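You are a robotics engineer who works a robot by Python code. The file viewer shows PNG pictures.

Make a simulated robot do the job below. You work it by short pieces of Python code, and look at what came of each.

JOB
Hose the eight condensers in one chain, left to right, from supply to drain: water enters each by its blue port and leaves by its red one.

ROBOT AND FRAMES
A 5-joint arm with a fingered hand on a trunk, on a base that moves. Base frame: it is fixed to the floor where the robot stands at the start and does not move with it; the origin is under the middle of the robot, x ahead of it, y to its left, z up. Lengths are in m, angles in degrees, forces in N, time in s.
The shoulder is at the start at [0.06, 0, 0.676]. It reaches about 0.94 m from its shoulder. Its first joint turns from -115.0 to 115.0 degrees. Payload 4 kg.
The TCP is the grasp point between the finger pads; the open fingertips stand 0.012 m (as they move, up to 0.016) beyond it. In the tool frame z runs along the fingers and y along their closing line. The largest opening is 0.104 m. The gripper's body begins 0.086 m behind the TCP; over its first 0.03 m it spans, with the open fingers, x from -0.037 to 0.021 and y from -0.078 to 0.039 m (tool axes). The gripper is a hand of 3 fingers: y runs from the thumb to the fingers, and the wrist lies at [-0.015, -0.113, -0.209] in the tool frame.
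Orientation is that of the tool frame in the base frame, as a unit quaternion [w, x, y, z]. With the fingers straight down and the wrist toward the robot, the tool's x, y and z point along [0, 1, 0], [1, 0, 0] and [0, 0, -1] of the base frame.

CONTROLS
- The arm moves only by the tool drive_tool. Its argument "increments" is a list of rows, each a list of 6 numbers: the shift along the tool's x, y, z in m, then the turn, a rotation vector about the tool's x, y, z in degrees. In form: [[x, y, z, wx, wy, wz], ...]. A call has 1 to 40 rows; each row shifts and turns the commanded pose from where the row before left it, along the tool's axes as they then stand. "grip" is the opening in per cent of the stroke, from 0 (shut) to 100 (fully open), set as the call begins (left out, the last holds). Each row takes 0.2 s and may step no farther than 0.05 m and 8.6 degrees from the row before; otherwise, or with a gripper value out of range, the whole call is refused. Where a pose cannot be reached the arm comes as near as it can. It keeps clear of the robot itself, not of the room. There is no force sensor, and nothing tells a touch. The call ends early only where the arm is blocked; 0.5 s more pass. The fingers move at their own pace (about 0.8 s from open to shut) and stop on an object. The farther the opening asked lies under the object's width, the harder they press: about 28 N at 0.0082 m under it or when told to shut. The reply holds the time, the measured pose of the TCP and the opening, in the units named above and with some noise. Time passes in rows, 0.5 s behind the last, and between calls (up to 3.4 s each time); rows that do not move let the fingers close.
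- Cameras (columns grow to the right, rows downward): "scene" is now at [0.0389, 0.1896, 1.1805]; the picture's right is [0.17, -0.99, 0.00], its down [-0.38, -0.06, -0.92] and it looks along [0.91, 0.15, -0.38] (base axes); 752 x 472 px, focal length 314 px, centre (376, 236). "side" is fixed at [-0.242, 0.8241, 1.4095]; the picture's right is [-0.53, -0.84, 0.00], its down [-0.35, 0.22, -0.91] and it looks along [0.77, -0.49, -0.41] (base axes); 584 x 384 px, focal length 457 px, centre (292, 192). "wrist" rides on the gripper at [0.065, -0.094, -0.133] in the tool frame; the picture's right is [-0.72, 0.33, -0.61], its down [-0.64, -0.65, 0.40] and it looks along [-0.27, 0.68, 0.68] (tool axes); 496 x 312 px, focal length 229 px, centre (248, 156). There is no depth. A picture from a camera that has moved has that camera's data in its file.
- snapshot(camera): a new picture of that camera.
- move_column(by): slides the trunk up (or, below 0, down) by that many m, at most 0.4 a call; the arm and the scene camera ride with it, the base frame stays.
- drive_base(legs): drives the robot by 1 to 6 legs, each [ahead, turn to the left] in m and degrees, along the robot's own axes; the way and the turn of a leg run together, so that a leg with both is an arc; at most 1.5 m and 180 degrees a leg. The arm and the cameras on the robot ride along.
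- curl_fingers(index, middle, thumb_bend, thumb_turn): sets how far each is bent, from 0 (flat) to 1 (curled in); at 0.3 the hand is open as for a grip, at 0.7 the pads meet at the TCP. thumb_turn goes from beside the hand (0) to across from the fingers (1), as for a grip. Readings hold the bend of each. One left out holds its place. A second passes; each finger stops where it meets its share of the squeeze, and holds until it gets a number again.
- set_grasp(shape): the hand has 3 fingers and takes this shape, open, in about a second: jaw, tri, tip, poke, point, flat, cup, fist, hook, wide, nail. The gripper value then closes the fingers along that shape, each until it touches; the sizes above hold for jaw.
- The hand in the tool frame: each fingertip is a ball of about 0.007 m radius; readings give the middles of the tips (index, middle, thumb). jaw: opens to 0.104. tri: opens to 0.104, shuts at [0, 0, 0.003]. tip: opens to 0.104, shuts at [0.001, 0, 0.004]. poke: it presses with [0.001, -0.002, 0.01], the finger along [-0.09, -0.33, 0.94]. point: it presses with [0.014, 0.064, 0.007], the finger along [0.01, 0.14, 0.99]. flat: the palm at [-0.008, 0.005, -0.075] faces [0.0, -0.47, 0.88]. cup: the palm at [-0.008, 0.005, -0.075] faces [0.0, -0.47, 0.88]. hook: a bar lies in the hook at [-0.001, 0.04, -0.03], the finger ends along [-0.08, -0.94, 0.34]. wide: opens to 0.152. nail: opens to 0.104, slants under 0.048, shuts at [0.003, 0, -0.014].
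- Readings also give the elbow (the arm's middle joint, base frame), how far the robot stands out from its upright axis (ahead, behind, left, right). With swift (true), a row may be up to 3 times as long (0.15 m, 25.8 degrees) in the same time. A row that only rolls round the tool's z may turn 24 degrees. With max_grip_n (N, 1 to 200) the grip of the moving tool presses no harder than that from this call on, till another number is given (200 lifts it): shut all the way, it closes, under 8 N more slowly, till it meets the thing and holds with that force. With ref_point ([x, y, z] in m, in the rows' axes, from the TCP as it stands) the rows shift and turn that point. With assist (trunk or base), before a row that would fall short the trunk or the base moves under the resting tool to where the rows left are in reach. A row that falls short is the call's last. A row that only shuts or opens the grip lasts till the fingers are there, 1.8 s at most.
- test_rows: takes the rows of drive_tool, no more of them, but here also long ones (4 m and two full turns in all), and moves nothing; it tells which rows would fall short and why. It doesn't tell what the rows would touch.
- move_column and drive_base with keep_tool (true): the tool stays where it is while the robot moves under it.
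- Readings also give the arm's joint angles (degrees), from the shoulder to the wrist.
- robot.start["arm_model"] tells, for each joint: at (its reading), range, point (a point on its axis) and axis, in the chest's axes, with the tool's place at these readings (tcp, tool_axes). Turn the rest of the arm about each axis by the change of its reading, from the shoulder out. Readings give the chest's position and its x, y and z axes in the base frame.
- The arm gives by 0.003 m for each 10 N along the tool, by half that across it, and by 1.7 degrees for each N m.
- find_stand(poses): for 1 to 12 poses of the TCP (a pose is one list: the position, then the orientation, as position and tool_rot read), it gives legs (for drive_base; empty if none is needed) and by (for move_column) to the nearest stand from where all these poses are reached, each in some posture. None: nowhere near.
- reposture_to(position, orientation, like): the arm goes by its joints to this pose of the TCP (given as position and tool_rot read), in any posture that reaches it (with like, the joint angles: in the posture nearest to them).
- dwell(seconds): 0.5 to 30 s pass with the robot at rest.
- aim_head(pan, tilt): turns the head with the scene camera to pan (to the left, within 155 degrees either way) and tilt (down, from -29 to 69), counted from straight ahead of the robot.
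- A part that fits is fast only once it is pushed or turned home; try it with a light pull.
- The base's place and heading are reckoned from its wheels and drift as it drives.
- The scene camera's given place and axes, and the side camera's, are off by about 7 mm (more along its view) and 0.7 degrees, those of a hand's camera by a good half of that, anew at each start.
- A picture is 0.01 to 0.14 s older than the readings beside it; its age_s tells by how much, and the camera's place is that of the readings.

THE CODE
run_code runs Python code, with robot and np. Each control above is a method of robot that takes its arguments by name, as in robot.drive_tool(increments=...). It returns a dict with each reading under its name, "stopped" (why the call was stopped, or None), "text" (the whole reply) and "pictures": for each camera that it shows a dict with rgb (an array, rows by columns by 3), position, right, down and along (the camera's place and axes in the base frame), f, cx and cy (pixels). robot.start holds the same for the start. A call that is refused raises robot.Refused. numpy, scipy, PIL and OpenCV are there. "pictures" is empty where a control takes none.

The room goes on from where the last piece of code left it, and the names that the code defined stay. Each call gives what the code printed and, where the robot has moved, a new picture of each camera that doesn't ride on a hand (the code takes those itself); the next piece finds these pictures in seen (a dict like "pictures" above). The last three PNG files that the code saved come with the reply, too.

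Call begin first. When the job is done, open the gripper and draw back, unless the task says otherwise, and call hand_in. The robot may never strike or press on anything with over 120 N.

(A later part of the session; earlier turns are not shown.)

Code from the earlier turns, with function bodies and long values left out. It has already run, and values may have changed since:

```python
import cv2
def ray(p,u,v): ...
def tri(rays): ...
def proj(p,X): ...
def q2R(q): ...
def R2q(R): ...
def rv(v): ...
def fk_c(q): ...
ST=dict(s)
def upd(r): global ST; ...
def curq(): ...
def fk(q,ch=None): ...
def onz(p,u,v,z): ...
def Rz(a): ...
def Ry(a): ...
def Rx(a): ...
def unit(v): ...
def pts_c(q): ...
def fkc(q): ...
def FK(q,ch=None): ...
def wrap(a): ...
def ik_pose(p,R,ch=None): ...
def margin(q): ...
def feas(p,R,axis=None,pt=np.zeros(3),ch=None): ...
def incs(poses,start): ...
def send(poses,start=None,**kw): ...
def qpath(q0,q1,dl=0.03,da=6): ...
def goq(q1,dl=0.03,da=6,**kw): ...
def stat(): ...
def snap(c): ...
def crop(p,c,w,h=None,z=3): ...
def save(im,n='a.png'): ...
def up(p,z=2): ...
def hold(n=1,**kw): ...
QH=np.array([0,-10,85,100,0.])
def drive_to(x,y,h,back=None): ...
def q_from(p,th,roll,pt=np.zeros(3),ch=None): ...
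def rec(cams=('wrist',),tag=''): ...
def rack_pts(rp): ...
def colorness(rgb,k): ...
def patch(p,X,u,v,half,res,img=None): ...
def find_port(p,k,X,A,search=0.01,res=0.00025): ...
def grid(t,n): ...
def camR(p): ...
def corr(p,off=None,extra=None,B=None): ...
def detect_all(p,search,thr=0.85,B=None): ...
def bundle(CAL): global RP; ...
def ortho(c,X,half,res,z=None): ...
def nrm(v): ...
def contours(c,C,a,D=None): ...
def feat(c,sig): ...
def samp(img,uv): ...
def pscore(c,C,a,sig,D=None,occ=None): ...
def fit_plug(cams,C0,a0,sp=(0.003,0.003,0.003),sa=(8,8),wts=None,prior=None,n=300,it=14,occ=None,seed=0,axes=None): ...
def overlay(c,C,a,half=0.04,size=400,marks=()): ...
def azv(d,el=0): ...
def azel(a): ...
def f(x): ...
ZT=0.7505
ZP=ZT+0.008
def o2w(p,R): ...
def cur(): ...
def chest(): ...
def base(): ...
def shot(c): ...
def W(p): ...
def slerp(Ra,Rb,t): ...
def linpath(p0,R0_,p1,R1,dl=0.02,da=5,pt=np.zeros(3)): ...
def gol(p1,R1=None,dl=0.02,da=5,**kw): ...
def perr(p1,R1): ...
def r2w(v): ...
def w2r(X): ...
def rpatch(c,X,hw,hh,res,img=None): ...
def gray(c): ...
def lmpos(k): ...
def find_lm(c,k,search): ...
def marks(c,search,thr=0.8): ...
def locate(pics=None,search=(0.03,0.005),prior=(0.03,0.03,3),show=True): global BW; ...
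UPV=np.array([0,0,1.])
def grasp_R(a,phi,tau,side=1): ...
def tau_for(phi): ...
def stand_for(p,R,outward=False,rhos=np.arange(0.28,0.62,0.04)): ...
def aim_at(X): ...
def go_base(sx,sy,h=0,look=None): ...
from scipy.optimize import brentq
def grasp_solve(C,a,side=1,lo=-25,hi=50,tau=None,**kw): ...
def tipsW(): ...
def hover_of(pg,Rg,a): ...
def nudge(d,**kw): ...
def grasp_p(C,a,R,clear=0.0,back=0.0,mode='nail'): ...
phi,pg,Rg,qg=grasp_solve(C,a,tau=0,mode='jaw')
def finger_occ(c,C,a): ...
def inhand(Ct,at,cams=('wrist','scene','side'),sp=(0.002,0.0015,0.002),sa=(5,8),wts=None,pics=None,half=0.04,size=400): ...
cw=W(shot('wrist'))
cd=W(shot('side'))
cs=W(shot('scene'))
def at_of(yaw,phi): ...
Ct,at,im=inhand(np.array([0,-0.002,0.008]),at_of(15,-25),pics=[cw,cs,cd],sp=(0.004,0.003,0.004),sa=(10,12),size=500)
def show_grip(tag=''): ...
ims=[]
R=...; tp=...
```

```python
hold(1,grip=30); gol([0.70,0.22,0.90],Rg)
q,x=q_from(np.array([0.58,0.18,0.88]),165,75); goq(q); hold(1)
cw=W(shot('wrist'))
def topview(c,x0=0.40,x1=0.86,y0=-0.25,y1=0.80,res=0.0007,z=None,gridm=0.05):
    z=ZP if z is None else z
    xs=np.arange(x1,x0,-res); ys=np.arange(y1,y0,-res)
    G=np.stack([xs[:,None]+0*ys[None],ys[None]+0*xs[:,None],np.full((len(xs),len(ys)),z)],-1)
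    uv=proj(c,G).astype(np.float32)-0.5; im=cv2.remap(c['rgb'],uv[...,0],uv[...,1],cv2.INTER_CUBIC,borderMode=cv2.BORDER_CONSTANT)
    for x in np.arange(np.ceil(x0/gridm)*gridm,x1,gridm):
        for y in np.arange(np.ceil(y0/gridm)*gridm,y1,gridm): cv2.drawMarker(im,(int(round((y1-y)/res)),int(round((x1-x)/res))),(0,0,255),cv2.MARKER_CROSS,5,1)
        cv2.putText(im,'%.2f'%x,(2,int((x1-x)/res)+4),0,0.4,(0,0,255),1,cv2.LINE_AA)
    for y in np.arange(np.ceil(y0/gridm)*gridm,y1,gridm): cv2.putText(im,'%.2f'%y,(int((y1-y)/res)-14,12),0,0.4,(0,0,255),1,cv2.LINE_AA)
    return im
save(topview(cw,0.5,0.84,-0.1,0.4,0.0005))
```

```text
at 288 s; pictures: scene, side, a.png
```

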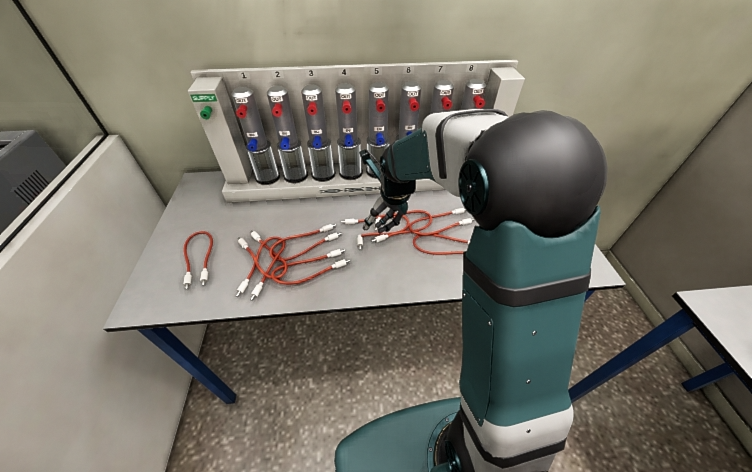

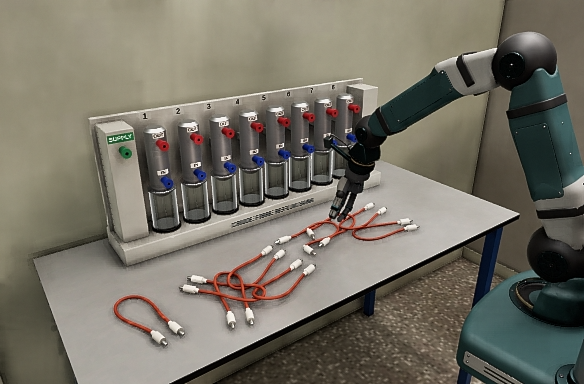

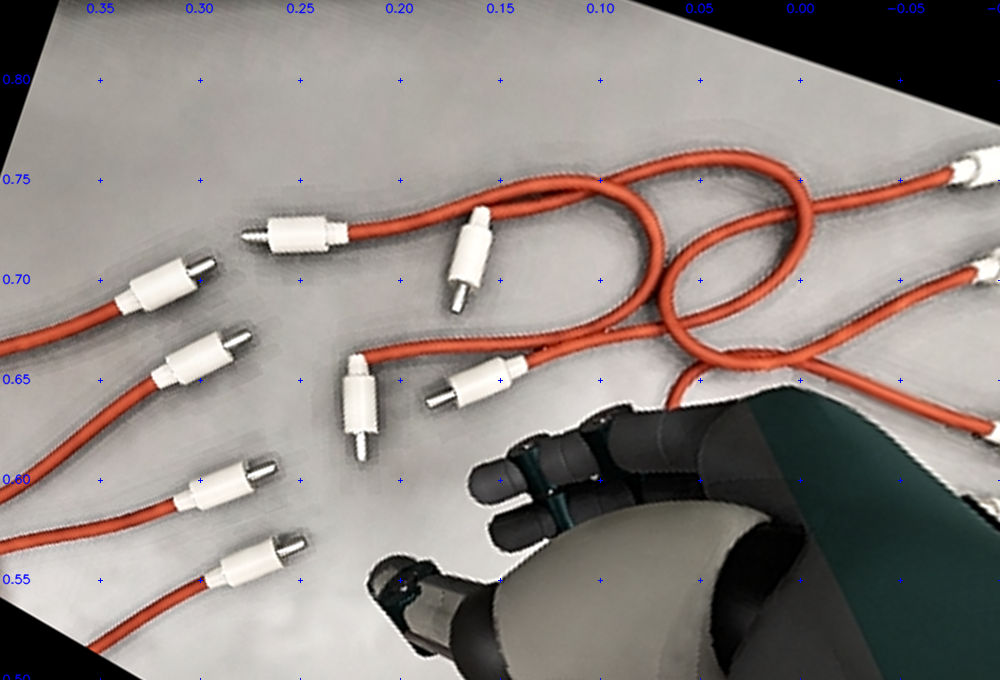

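```python
C,a,sc_=fit_plug([cw],np.array([0.723,0.251,ZP]),azv(90),sp=(0.003,0.003,0.0001),sa=(6,0.5)); print(C,azel(a),sc_)
goq(QH,da=8); upd(robot.set_grasp(shape='nail')); hold(1,grip=27,max_grip_n=5)
R=grasp_R(a,0,0); p_=grasp_p(C,a,R); az,sts=stand_for(p_,R,rhos=[0.42]); print(az,sts)
go_base(*sts[0][1],0)
def approach(C,a,mode='nail',tau=0,side=1,back=0.0,refit=True):
    phi,pg,Rg,qg=grasp_solve(C,a,side,tau=tau,mode=mode,back=back)
    goq(ik_pose(pg+[0,0,0.12],Rg)[0],da=8); gol(hover_of(pg,Rg,a*side)+[0,0,0.008],Rg); hold(1)
    cw=W(shot('wrist'))
    C1,a1,sc_=fit_plug([cw],C,a,sp=(0.003,0.003,0.0001),sa=(6,0.5)); print('refit',C1,azel(a1),sc_)
    im1=overlay(cw,C1,a1,0.05,400,marks=tipsW())
    if refit: C,a=np.array([C1[0],C1[1],ZP]),azv(azel(a1)[0])
    phi,pg,Rg,qg=grasp_solve(C,a,side,tau=tau,mode=mode,back=back); print('phi %.1f'%phi,pg,qg,margin(qg))
    gol(pg+[0,0,0.028],Rg); gol(pg+[0,0,0.008],Rg,dl=0.008); print(perr(pg,Rg))
    return C,a,pg,Rg,im1
C,a,pg,Rg,im1=approach(C,a)
for i in range(6):
    nudge([0,0,-0.0015]); print(perr(pg,Rg),tipsW()[[0,2],2]-ZT)
aim_at(C+[0,0,0.05])
cw=W(shot('wrist')); cd=W(shot('side')); cs=W(shot('scene'))
save(np.hstack([im1]+[overlay(c,C,a,0.05,400,marks=tipsW()) for c in (cw,cd,cs)]))
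```

```text
[0.7231 0.2508 0.7585] [90.9 -0.1] [68.2]
0.7279844100571813 [(0.42, array([0.19 , 0.226]))]
locate n [13] shift mm/deg [ 0.01 -1.24  0.09] med px 0.08
locate n [14] shift mm/deg [-0.03 -0.1   0.01] med px 0.08
shoulder [0.1885 0.2288 0.9769] [0.1285 0.2286 0.1779]
refit [0.7225 0.2496 0.7585] [91.7 -0.1] [57.9]
phi -1.0 [0.723  0.2461 0.744 ] [ -0.1756  32.4552 117.9229  -7.3907  -1.6861] 29.077147883667948
(array([ 0.7627, -0.7216,  8.1355]), array([-0.1116, -0.1508, -0.2111]))
(array([ 0.463 , -1.3217,  7.4355]), array([-0.114 ,  0.0113, -0.2126])) [0.0148 0.0158]
(array([ 0.6631, -1.5216,  4.2355]), array([-0.114 ,  0.0113, -0.2126])) [0.0116 0.0126]
(array([ 2.6633, -2.0206,  3.0355]), array([-0.114 ,  0.0113, -0.2126])) [0.0104 0.0114]
(array([ 0.5629, -1.2217,  1.2355]), array([-0.1116, -0.1508, -0.2111])) [0.0086 0.0095]
(array([ 1.8628, -0.921 ,  1.0355]), array([-0.1116, -0.1508, -0.2111])) [0.0084 0.0093]
(array([ 1.7623, -0.0211,  0.3355]), array([-0.1116, -0.1508, -0.2111])) [0.0077 0.0086]
at 315 s; pictures: scene, side, a.png
```

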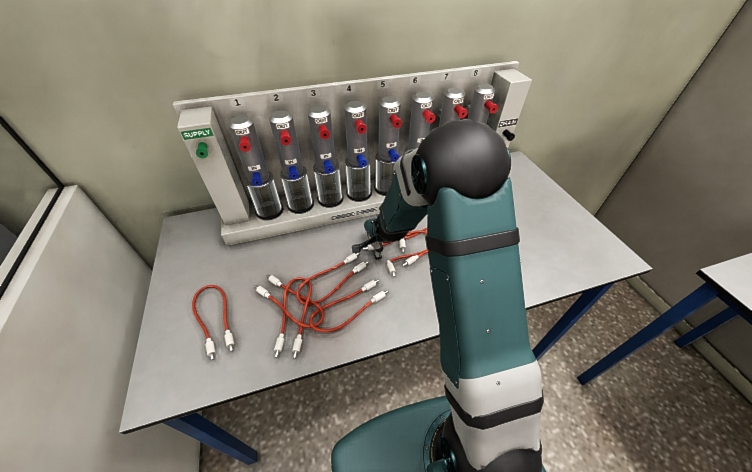

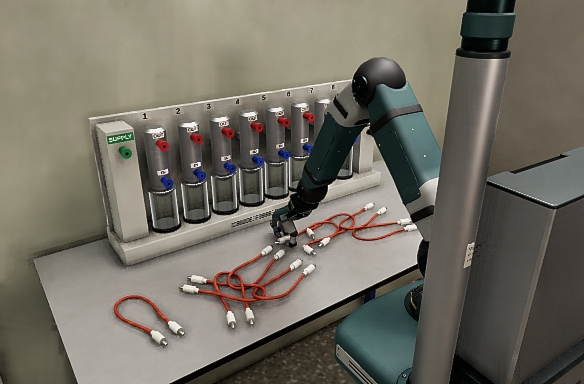

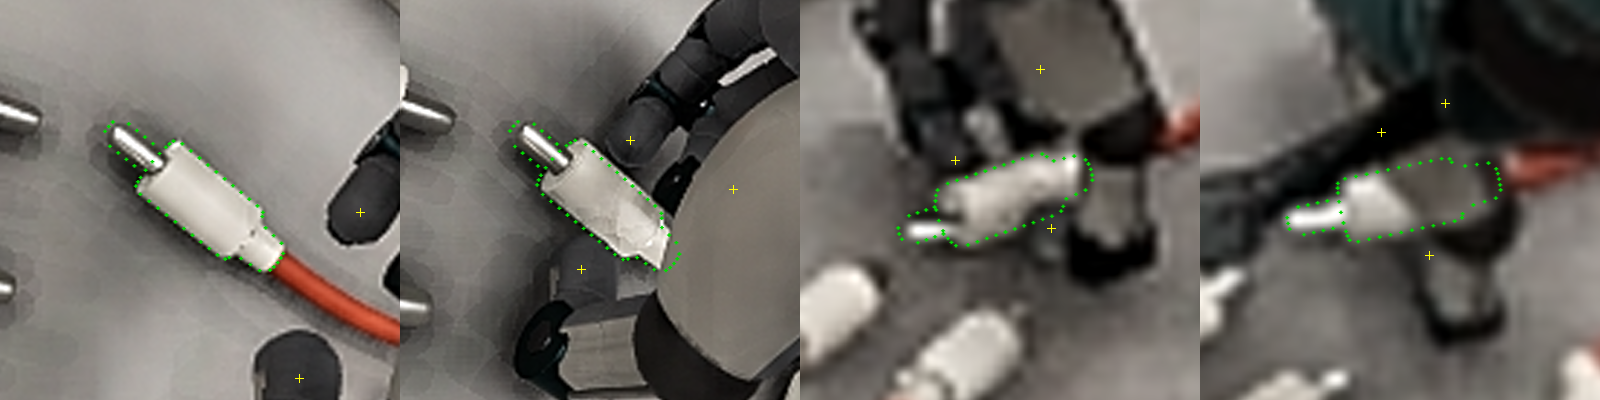

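```python
hold(1,grip=0,max_grip_n=5); show_grip('shut'); print(perr(pg,Rg))
im0=overlay(W(shot('wrist')),C,a,0.04,400,marks=tipsW())
gol(pg+[0,0,0.03],Rg,dl=0.008); show_grip('up')
Ct,at,im=inhand(np.array([0.003,-0.001,-0.014]),at_of(0,0))
upd(robot.dwell(seconds=8)); show_grip('8s')
Ct,at,im2=inhand(Ct,at)
save(np.vstack([np.hstack([im0,im]),np.hstack([im0*0,im2])]))
```

```text
shut gap 0.0111 [[3.0, 12.0, -13.7], [-9.0, -3.5, -51.6], [2.9, -15.7, -14.8]] [0.74, 0.96, 0.5, 1.0]
(array([1.4623, 0.0788, 0.2355]), array([-0.1116, -0.1493, -0.0491]))
up gap 0.0112 [[3.0, 12.0, -13.7], [-9.1, -3.4, -57.0], [2.9, -15.7, -14.8]] [0.74, 0.99, 0.5, 1.0]
in hand C [  5.2   0.6 -14.7] yaw,phi [-16.2 -22.2] [25.4, 35.2, 18.9]
8s gap 0.0118 [[4.1, 11.3, -13.7], [-9.1, -3.4, -57.0], [2.9, -15.7, -14.8]] [0.74, 0.99, 0.5, 1.0]
in hand C [  6.    1.3 -14. ] yaw,phi [-20.3 -30.4] [29.3, 30.5, 26.9]
at 329 s; pictures: scene, side, a.png
```

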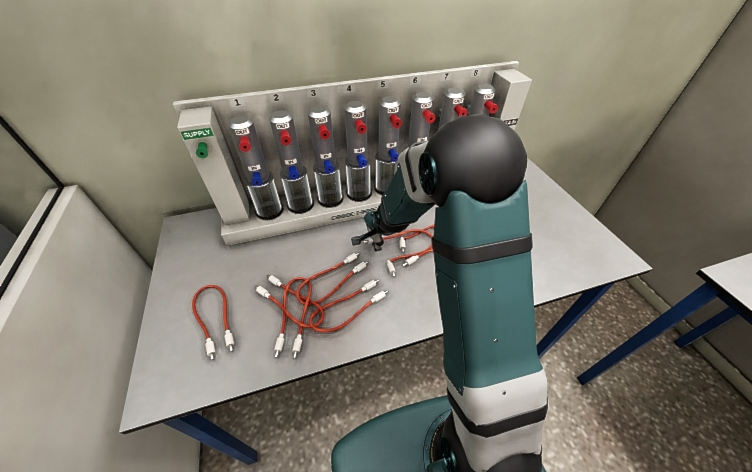

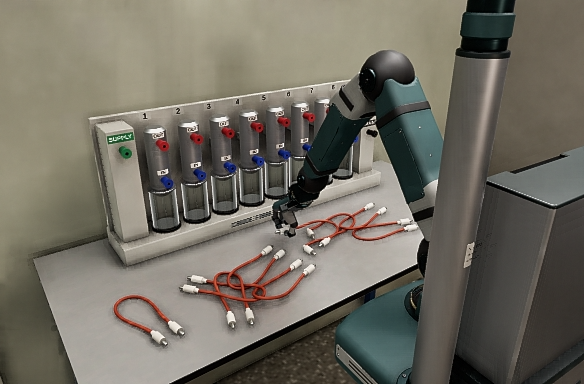

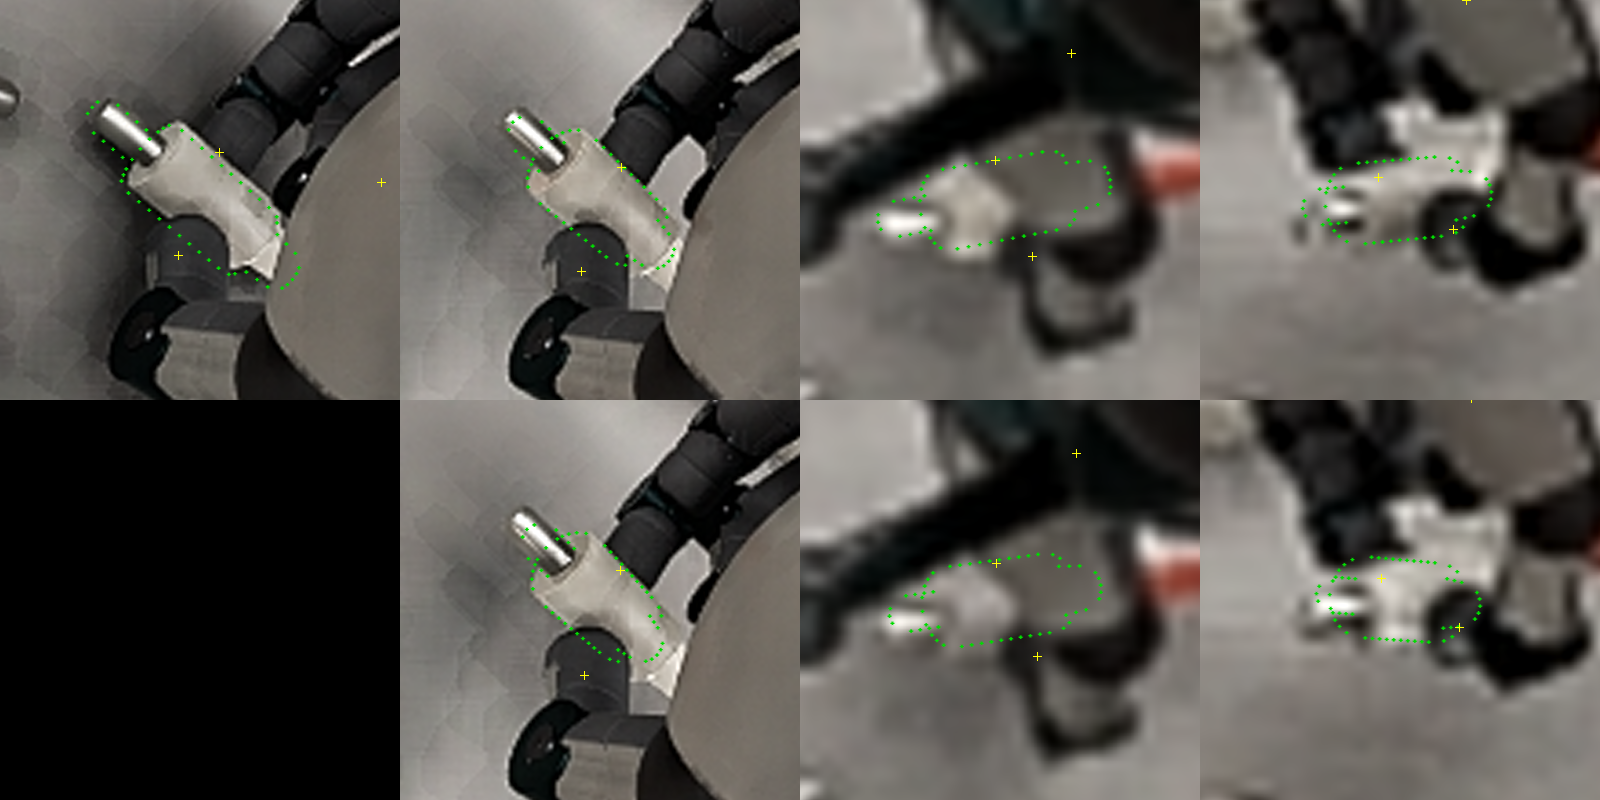

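```python
ims=[]
def wc(size=300,half=0.035):
    tp,R=cur(); return overlay(W(shot('wrist')),tp+R@[0.006,0,-0.014],None,half,size)
ims.append(wc())
for F in (10,16,24):
    hold(3,max_grip_n=F); show_grip(F); ims.append(wc())
    upd(robot.dwell(seconds=8)); show_grip('8s'); ims.append(wc())
    if ST['finger_gap']<0.005: break
save(grid(ims,4))
```

```text
10 gap 0.0099 [[2.9, 9.7, -14.2], [-8.9, -3.1, -58.7], [1.5, -14.9, -14.1]] [0.75, 1.0, 0.5, 1.0]
8s gap 0.0094 [[2.2, 11.8, -13.1], [-8.9, -3.1, -58.7], [3.4, -12.9, -17.0]] [0.74, 1.0, 0.5, 1.0]
16 gap 0.0084 [[9.0, 10.8, -12.8], [-8.9, -3.1, -58.7], [2.1, -13.2, -15.6]] [0.74, 1.0, 0.5, 1.0]
8s gap 0.0089 [[3.0, 10.1, -13.6], [-8.9, -3.1, -58.7], [2.7, -14.0, -15.3]] [0.75, 1.0, 0.5, 1.0]
24 gap 0.0086 [[4.2, 10.0, -14.2], [-8.9, -3.1, -58.7], [4.4, -14.9, -15.3]] [0.75, 1.0, 0.5, 1.0]
8s gap 0.0086 [[3.0, 9.3, -13.5], [-8.9, -3.1, -58.7], [3.5, -12.4, -16.8]] [0.75, 1.0, 0.5, 1.0]
at 355 s; pictures: scene, side, a.png
```

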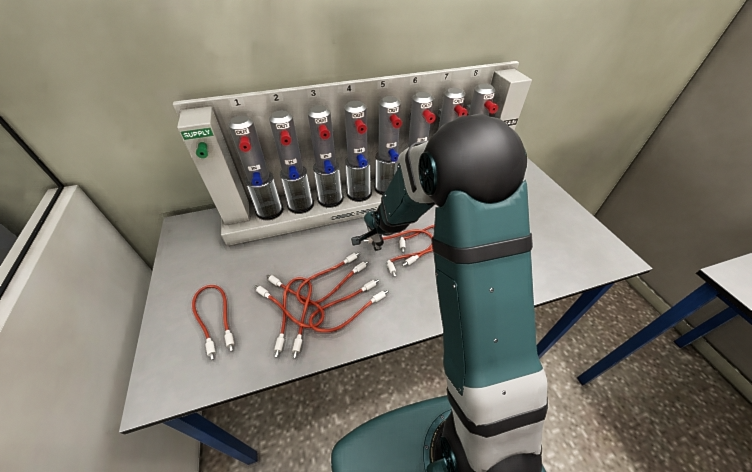

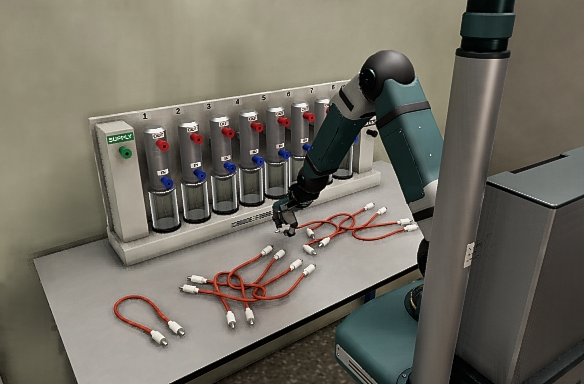

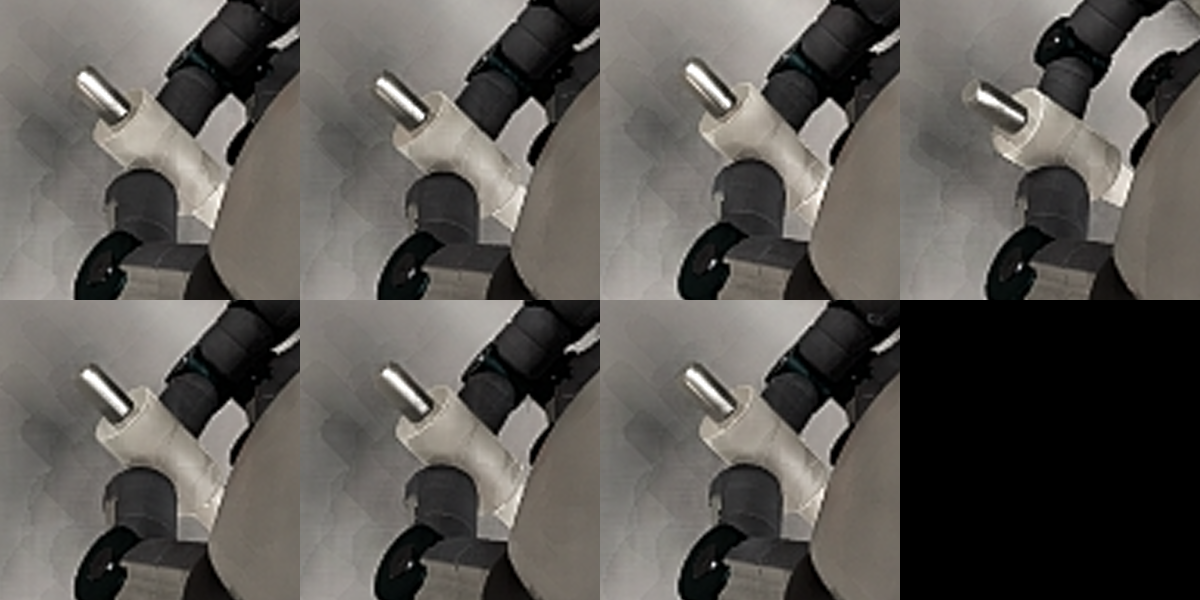

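```python
ims=[]
for F in (24,12,7):
    hold(3,max_grip_n=F)
    for i in range(6):
        upd(robot.dwell(seconds=0.6)); show_grip(F); ims.append(wc(240,0.03))
save(grid(ims,6))
```

```text
24 gap 0.0086 [[3.0, 9.3, -13.5], [-8.9, -3.1, -58.7], [3.5, -12.4, -16.8]] [0.75, 1.0, 0.5, 1.0]
24 gap 0.0086 [[3.0, 9.3, -13.5], [-8.9, -3.1, -58.7], [3.5, -12.4, -16.8]] [0.75, 1.0, 0.5, 1.0]
24 gap 0.0086 [[3.0, 9.3, -13.5], [-8.9, -3.1, -58.7], [3.5, -12.4, -16.8]] [0.75, 1.0, 0.5, 1.0]
24 gap 0.0086 [[3.0, 9.3, -13.5], [-8.9, -3.1, -58.7], [3.5, -12.4, -16.8]] [0.75, 1.0, 0.5, 1.0]
24 gap 0.0086 [[3.0, 9.3, -13.5], [-8.9, -3.1, -58.7], [3.5, -12.4, -16.8]] [0.75, 1.0, 0.5, 1.0]
24 gap 0.0086 [[3.0, 9.3, -13.5], [-8.9, -3.1, -58.7], [3.5, -12.4, -16.8]] [0.75, 1.0, 0.5, 1.0]
12 gap 0.0 [[4.5, 2.8, -14.8], [-8.9, -2.0, -58.8], [2.8, -7.4, -15.2]] [0.77, 1.0, 0.5, 1.0]
12 gap 0.0 [[3.8, 1.9, -14.3], [-8.9, -2.0, -58.8], [2.8, -7.4, -15.2]] [0.77, 1.0, 0.5, 1.0]
12 gap 0.0 [[3.8, 1.9, -14.3], [-8.9, -2.0, -58.8], [2.8, -7.4, -15.2]] [0.77, 1.0, 0.5, 1.0]
12 gap 0.0 [[3.8, 1.9, -14.3], [-8.9, -2.0, -58.8], [2.8, -7.4, -15.2]] [0.77, 1.0, 0.5, 1.0]
12 gap 0.0 [[3.8, 1.9, -14.3], [-8.9, -2.0, -58.8], [2.8, -7.4, -15.2]] [0.77, 1.0, 0.5, 1.0]
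12 gap 0.0 [[3.8, 1.9, -14.3], [-8.9, -2.0, -58.8], [2.8, -7.4, -15.2]] [0.77, 1.0, 0.5, 1.0]
7 gap 0.0 [[5.3, 2.8, -13.8], [-8.9, -2.0, -58.8], [2.8, -7.4, -15.2]] [0.77, 1.0, 0.5, 1.0]
7 gap 0.0 [[5.3, 2.8, -13.8], [-8.9, -2.0, -58.8], [2.8, -7.4, -15.2]] [0.77, 1.0, 0.5, 1.0]
7 gap 0.0 [[5.3, 2.8, -13.8], [-8.9, -2.0, -58.8], [2.8, -7.4, -15.2]] [0.77, 1.0, 0.5, 1.0]
7 gap 0.0 [[5.3, 2.8, -13.8], [-8.9, -2.0, -58.8], [2.8, -7.4, -15.2]] [0.77, 1.0, 0.5, 1.0]
7 gap 0.0 [[5.3, 2.8, -13.8], [-8.9, -2.0, -58.8], [2.8, -7.4, -15.2]] [0.77, 1.0, 0.5, 1.0]
7 gap 0.0 [[5.3, 2.8, -13.8], [-8.9, -2.0, -58.8], [2.8, -7.4, -15.2]] [0.77, 1.0, 0.5, 1.0]
at 369 s; pictures: scene, side, a.png
```

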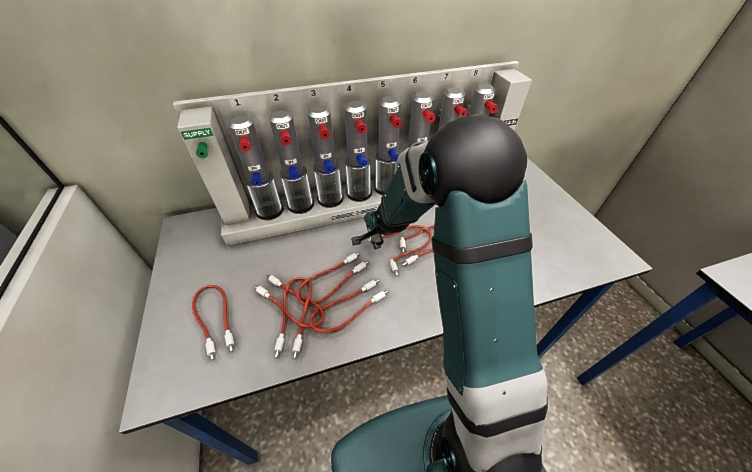

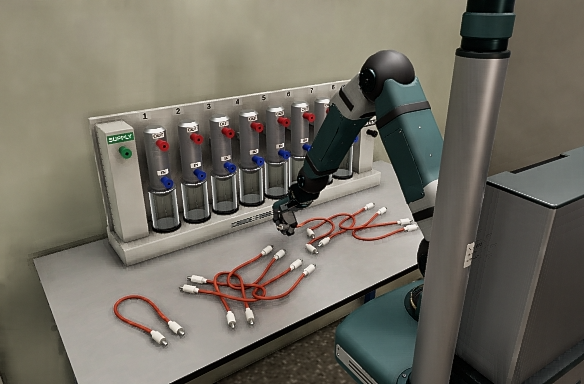

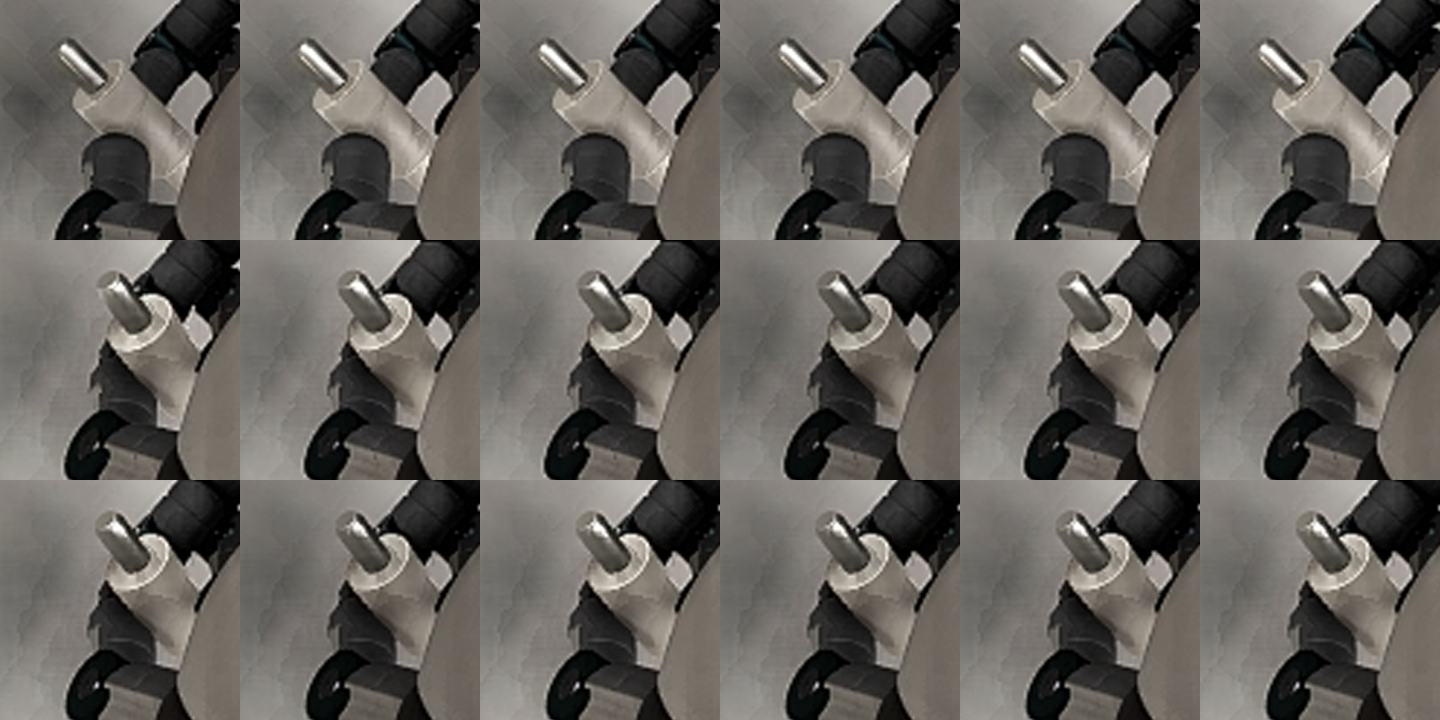

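```python
gol(pg+[0,0,0.003],Rg,dl=0.008); hold(2,grip=27); hold(2)
gol(pg+[0,0,0.03],Rg,dl=0.01); gol(hover_of(pg,Rg,a)+[0,0,0.008],Rg); hold(1)
cw=W(shot('wrist'))
C1,a1,sc_=fit_plug([cw],C,a,sp=(0.005,0.005,0.0001),sa=(12,0.5)); print('refit',C1,azel(a1),sc_)
save(overlay(cw,C1,a1,0.06,500,marks=tipsW()))
```

```text
refit [0.7221 0.2525 0.7585] [99.   0.2] [55.9]
at 375 s; pictures: scene, side, a.png
```

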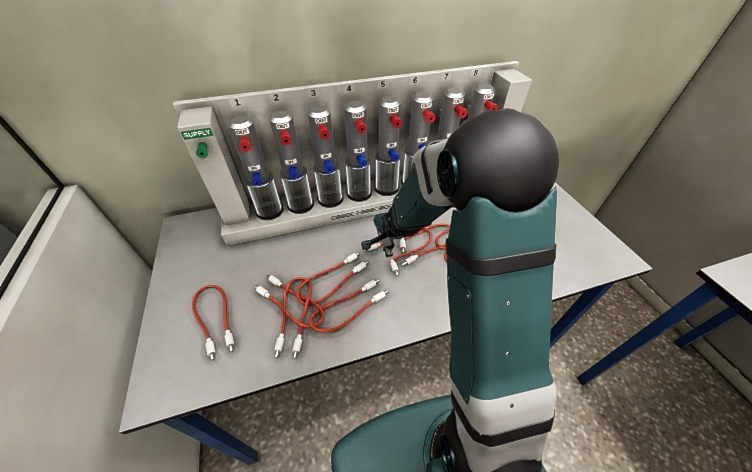

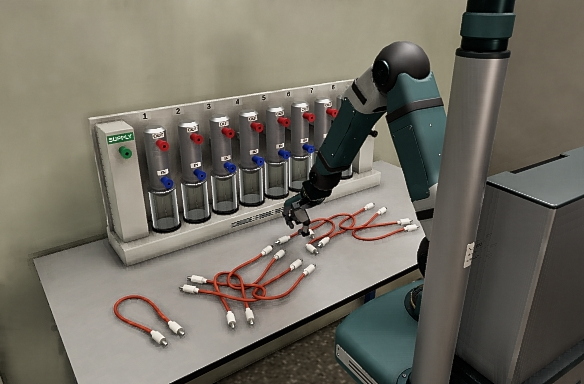

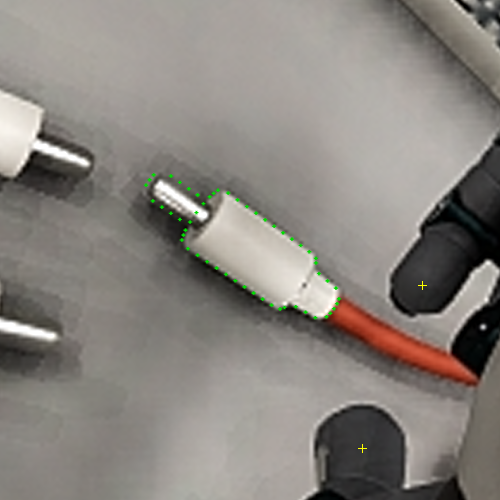

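```python
C,a=np.array([C1[0],C1[1],ZP]),azv(azel(a1)[0])
gol(pg+[0,0,0.12],Rg); goq(QH,da=8)
R=grasp_R(a,20,0); p_=grasp_p(C,a,R); az,sts=stand_for(p_,R,rhos=[0.42]); print(az,sts)
go_base(*sts[0][1],10)
C,a,pg,Rg,im1=approach(C,a,back=0.004)
def touch_down(pg,Rg,n=8,below=0.0005):
    zs=[]
    e=perr(pg,Rg)[0]/1000; nudge([-e[0],-e[1],-e[2]+0.002]); zs.append(perr(pg,Rg)[0][2])
    for i in range(2):
        e=perr(pg,Rg)[0]/1000
        if e[2]<-below+0.0005: break
        nudge([-e[0]*0.5,-e[1]*0.5,-min(0.002,e[2]+below)]); zs.append(perr(pg,Rg)[0][2])
    print('down',np.round(zs,1),perr(pg,Rg)[0],'tips',(tipsW()[[0,2],2]-ZT)*1000)
touch_down(pg,Rg)
aim_at(C+[0,0,0.05])
cw=W(shot('wrist')); cd=W(shot('side')); cs=W(shot('scene'))
save(np.hstack([im1]+[overlay(c,C,a,0.05,400,marks=tipsW()) for c in (cw,cd,cs)]))
```

```text
33.411740165807544 [(0.42, array([ 0.273, -0.079]))]
locate n [18] shift mm/deg [ 4.85  1.19 -0.23] med px 0.06
locate n [18] shift mm/deg [-0.02  0.03  0.  ] med px 0.04
shoulder [ 0.2689 -0.0763  0.9775] [ 0.2098 -0.087  10.242 ]
refit [0.7228 0.2516 0.7585] [98.5 -0. ] [67.2]
phi 19.6 [0.7235 0.2494 0.7436] [-22.2135  34.9993 117.8078 -13.9989  30.565 ] 29.19218942872463
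(array([1.3038, 0.5187, 9.3168]), array([-0.0388, -0.1322,  0.1603]))
down [ 1.8 -0.7] [-0.9994 -0.3731 -0.6832] tips [4.747  7.1656]
at 402 s; pictures: scene, side, a.png
```

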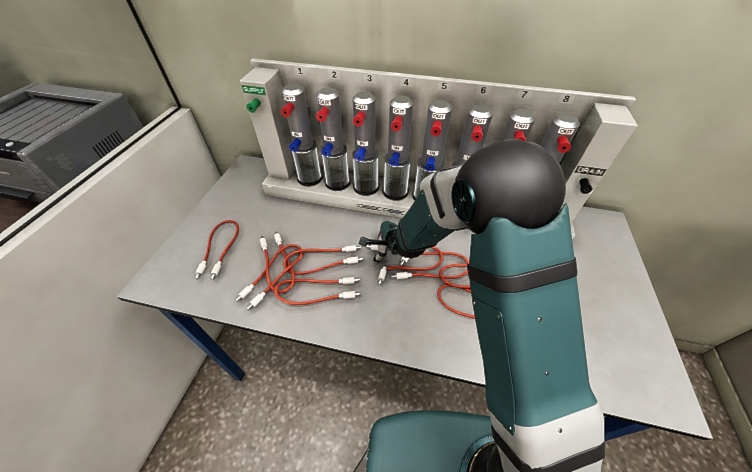

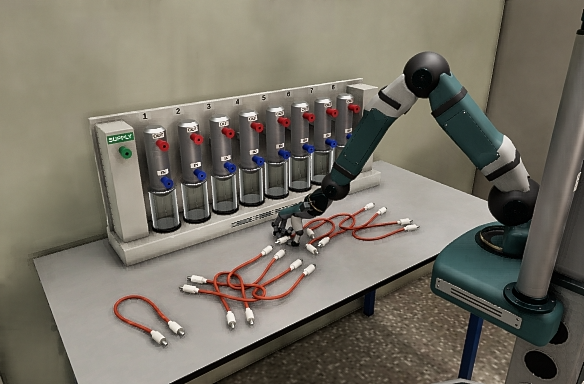

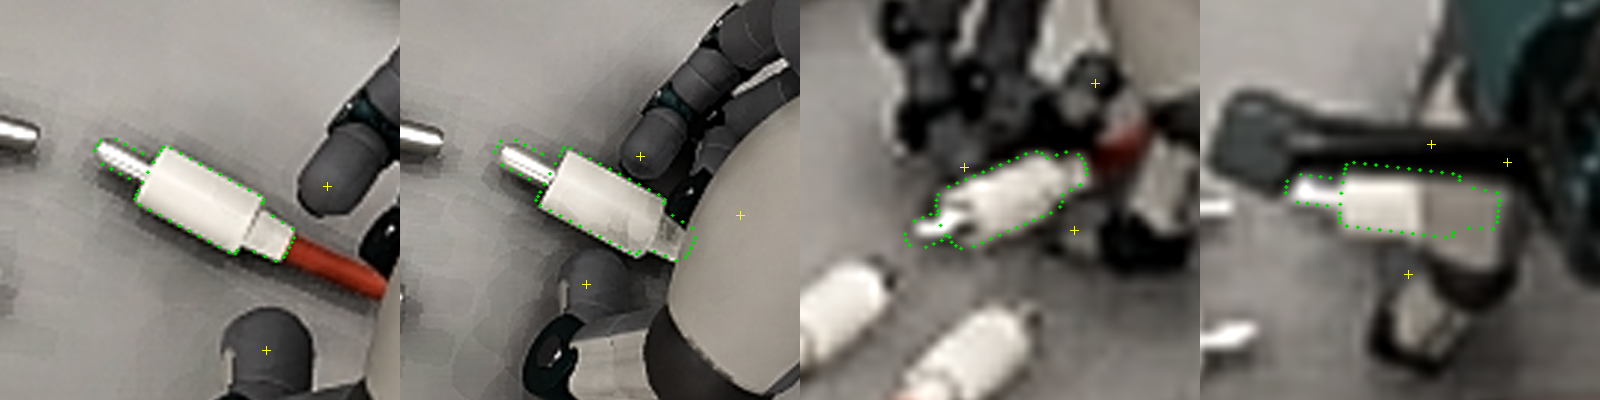

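```python
nudge([0,0,0.001]); print(perr(pg,Rg)[0])
hold(1,grip=0,max_grip_n=24); hold(3); show_grip('shut'); print(perr(pg,Rg)[0],(tipsW()[[0,2],2]-ZT)*1000)
ims=[wc()]
if ST['finger_gap']>0.005:
    gol(pg+[0,0,0.03],Rg,dl=0.008); show_grip('up'); ims.append(wc())
    upd(robot.dwell(seconds=4)); show_grip('4s'); ims.append(wc())
save(np.hstack(ims))
```

```text
[-0.998   0.0269 -0.5832]
shut gap 0.0098 [[3.6, 11.1, -14.1], [-7.8, -3.0, -58.0], [4.8, -14.0, -15.1]] [0.74, 1.0, 0.5, 1.0]
[ 0.9995 -0.6802 -0.0832] [7.5171 8.8056]
up gap 0.0098 [[3.6, 11.1, -14.1], [-7.4, -3.5, -58.6], [4.8, -14.0, -15.1]] [0.74, 1.0, 0.5, 1.0]
4s gap 0.0098 [[3.6, 11.1, -14.1], [-7.4, -3.5, -58.6], [3.3, -14.2, -15.8]] [0.74, 1.0, 0.5, 1.0]
at 410 s; pictures: scene, side, a.png
```

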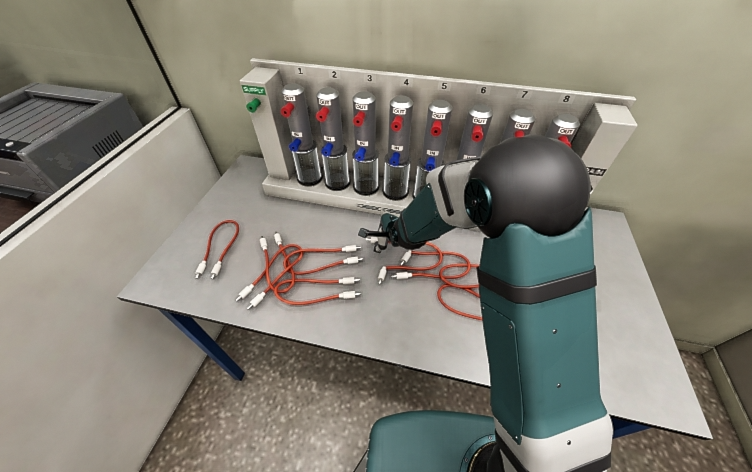

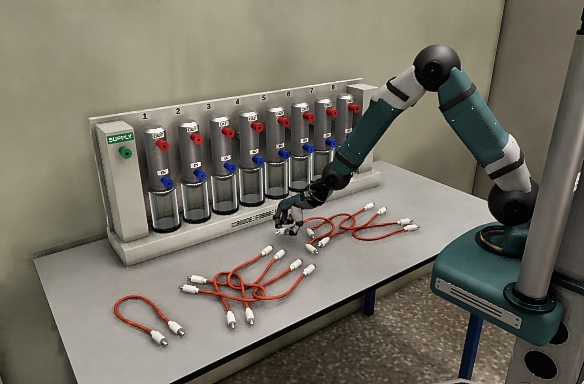

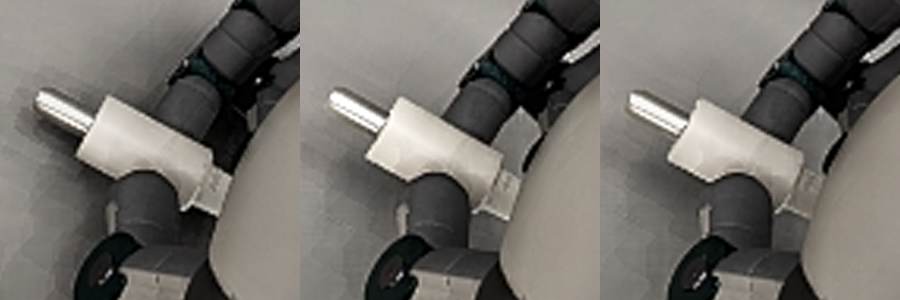

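```python
ims=[]
for z in (0.88,1.0,1.14):
    gol([0.70,0.235,z],Rg,dl=0.012); hold(2); show_grip(z); ims.append(wc())
Ct,at,im=inhand(np.array([0.007,-0.001,-0.013]),at_of(0,18),size=300)
save(np.vstack([np.hstack(ims),im]))
```

```text
0.88 gap 0.0098 [[3.6, 11.1, -14.1], [-7.4, -3.5, -58.6], [3.3, -14.2, -15.8]] [0.74, 1.0, 0.5, 1.0]
1.0 gap 0.0099 [[3.6, 11.1, -14.1], [-7.4, -3.5, -58.6], [3.3, -14.2, -15.8]] [0.74, 1.0, 0.5, 1.0]
1.14 gap 0.0098 [[3.6, 11.1, -14.1], [-7.4, -3.5, -58.6], [3.3, -14.2, -15.8]] [0.74, 1.0, 0.5, 1.0]
in hand C [  8.3  -2.6 -16. ] yaw,phi [-1.5 -7.8] [32.0, 44.8, 40.4]
at 421 s; pictures: scene, side, a.png
```

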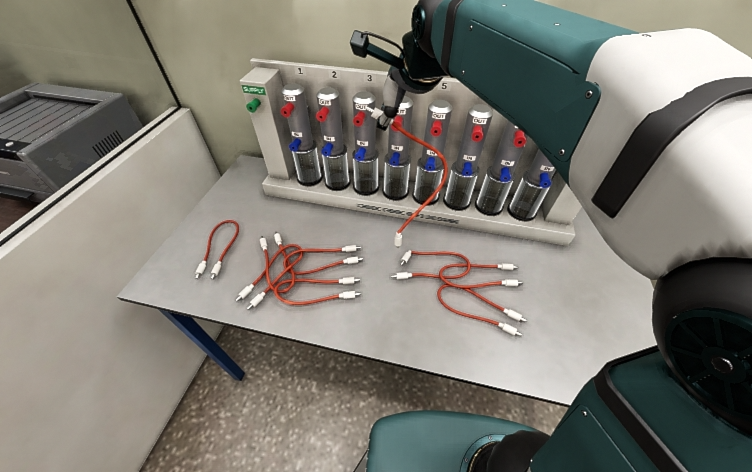

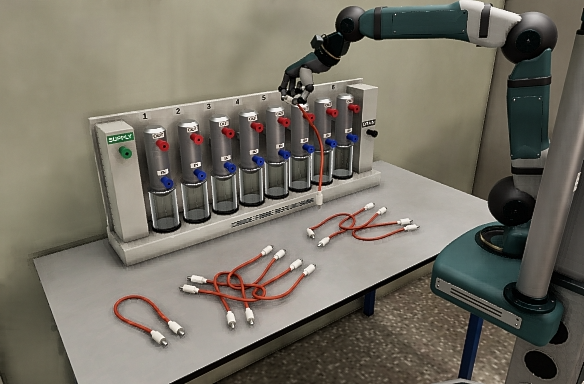

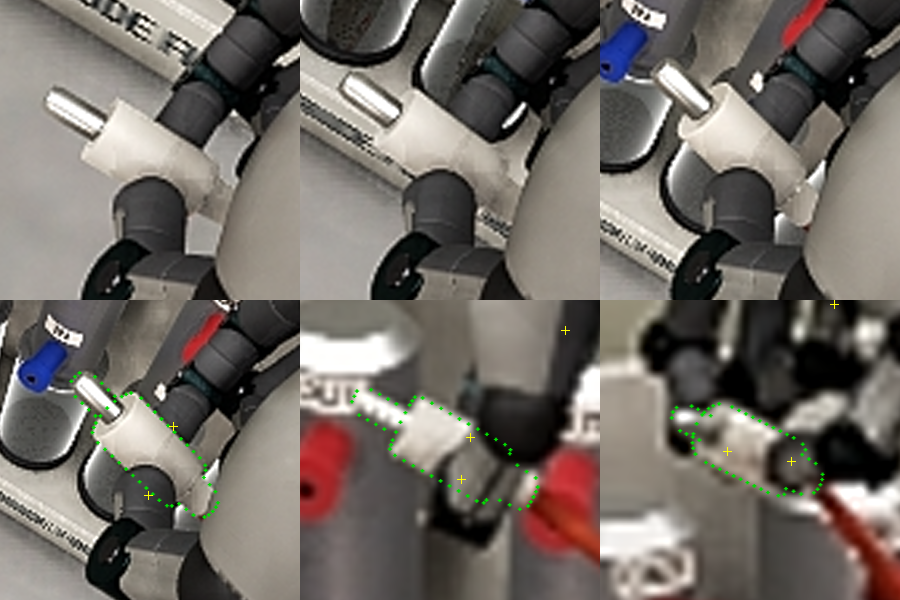

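```python
PIN=np.array([0.0035,-0.0015,-0.0148])
def align(R,at,aw):
    v=R@at; ax=np.cross(v,aw); s_=np.linalg.norm(ax)
    return R if s_<1e-9 else rv(ax/s_*np.arctan2(s_,v@aw))@R
def axis_sols(X,aw,at,pt=PIN,ch=None):
    aw=unit(aw); Rb=align(np.eye(3),at,aw); out=[]
    f=lambda t: ik_pose(X-rv(aw*t)@Rb@pt,rv(aw*t)@Rb,ch)[1]
    ts=np.linspace(0,2*np.pi,49); fs=[f(t) for t in ts]
    for i in range(48):
        if fs[i]*fs[i+1]<0:
            t=brentq(f,ts[i],ts[i+1]); R=rv(aw*t)@Rb; q,e,x=ik_pose(X-R@pt,R,ch)
            if abs(e)<0.01: out.append((X-R@pt,R,q,min(margin(q),-x*300)))
    return out
def axis_pose(X,aw,at,pt=PIN,near=None):
    so=[o for o in axis_sols(np.array(X,float),aw,at,pt) if o[3]>1]
    near=curq() if near is None else near
    return min(so,key=lambda o:np.abs(o[2]-near).sum()) if so else None
def pinpath(X1,q1,dl=0.015,da=5,pt=PIN):
    """pinch on a straight line, pitch and roll blended"""
    p,R=cur(); X0=p+R@pt; q0=ik_pose(p,R)[0]; th0,th1=q0[1:4].sum(),q1[1:4].sum()
    n=int(max(1,np.ceil(np.linalg.norm(X1-X0)/dl),np.ceil((np.hypot(th1-th0,q1[4]-q0[4])+abs(q1[0]-q0[0]))/da)))
    Q=[q_from(X0+(X1-X0)*k/n,th0+(th1-th0)*k/n,q0[4]+(q1[4]-q0[4])*k/n,pt) for k in range(1,n+1)]
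    m=min(min(margin(q),-x*300) for q,x in Q)
    return [FK(q) for q,x in Q],m
def gopin(X1,q1,dl=0.015,da=5,pt=PIN,**kw):
    P,m=pinpath(np.array(X1,float),q1,dl,da,pt)
    if m<0.5: raise RuntimeError('path margin %.1f'%m)
    return send(P,**kw)
Ct,at,im=inhand(Ct,at,size=300)
X=np.array([0.70,0.25,1.15]); o=axis_pose(X,UPV,at_of(0,35)); print(o[2],o[3])
gopin(X,o[2],da=7); aim_at(X-[0,0,0.1])
ims=[im]
for i in range(3):
    Ct,at,im=inhand(Ct,at,size=300,sa=(4,12)); ims.append(im); print(ST['clock'],azel(cur()[1]@at)); upd(robot.dwell(seconds=4))
save(grid(ims,2))
```

```text
in hand C [  8.   -2.  -15.9] yaw,phi [ -4.8 -20.6] [38.8, 42.7, 45.3]
[-24.9413  15.1223 130.6098 -82.998  112.8561] 16.390166031591008
in hand C [  8.1  -2.  -14.2] yaw,phi [ -2.5 -10.7] [19.6, 58.6, 50.2]
432.2 [-106.8   45. ]
in hand C [  8.5  -1.7 -14.4] yaw,phi [ -0.7 -10.5] [20.3, 58.7, 49.6]
436.2 [-104.2   45.3]
in hand C [  8.6  -1.7 -14.3] yaw,phi [-0.5 -9.6] [20.8, 58.6, 52.2]
440.2 [-103.9   46.2]
at 444 s; pictures: scene, side, a.png
```

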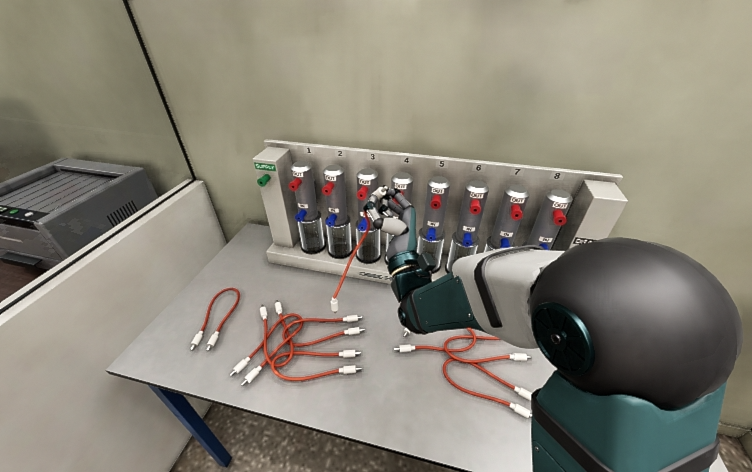

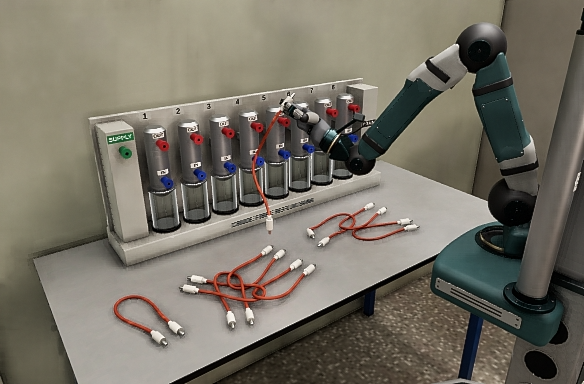

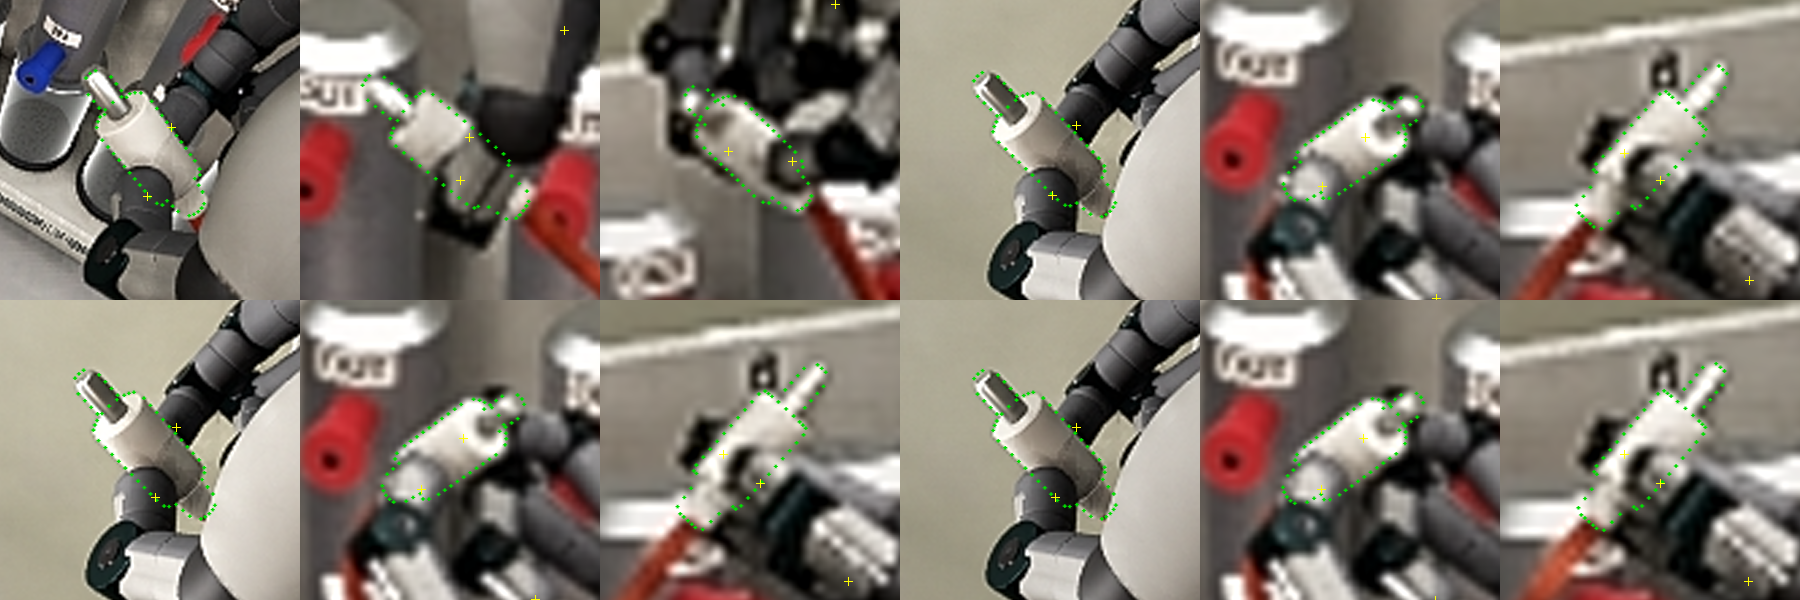

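```python
q1=ik_pose(pg,Rg)[0]
gopin([0.66,0.16,1.13],q1,da=7); gopin([0.62,0.12,1.08],q1); hold(3)
gopin([0.62,0.12,1.02],q1,dl=0.01); aim_at([0.65,0.15,0.85]); im0=shot('side')['rgb']
gopin([0.70,0.20,0.90],q1,dl=0.012); gopin([0.725,0.25,0.79],q1,dl=0.012); 
gol(pg+[0,0,0.002],Rg,dl=0.006); show_grip(); ims=[wc()]
hold(2,grip=27); hold(2); gol(pg+[0,0,0.03],Rg,dl=0.01); gol(hover_of(pg,Rg,a)+[0,0,0.008],Rg); hold(1)
cw=W(shot('wrist'))
C1,a1,sc_=fit_plug([cw],C,a,sp=(0.005,0.005,0.0001),sa=(12,0.5)); print('refit',C1,azel(a1),sc_)
save(np.hstack([ims[0],overlay(cw,C1,a1,0.06,300,marks=tipsW())]))
```

```text
Traceback (most recent call last):
  File "code45", line 3, in <module>
    gopin([0.66,0.16,1.13],q1,da=7); gopin([0.62,0.12,1.08],q1); hold(3)
    ~~~~~^^^^^^^^^^^^^^^^^^^^^^^^^^
  File "code44", line 28, in gopin
    if m<0.5: raise RuntimeError('path margin %.1f'%m)
              ^^^^^^^^^^^^^^^^^^^^^^^^^^^^^^^^^^^^^^^^
RuntimeError: path margin 0.3
at 444 s; pictures: none, as the robot has not moved
```

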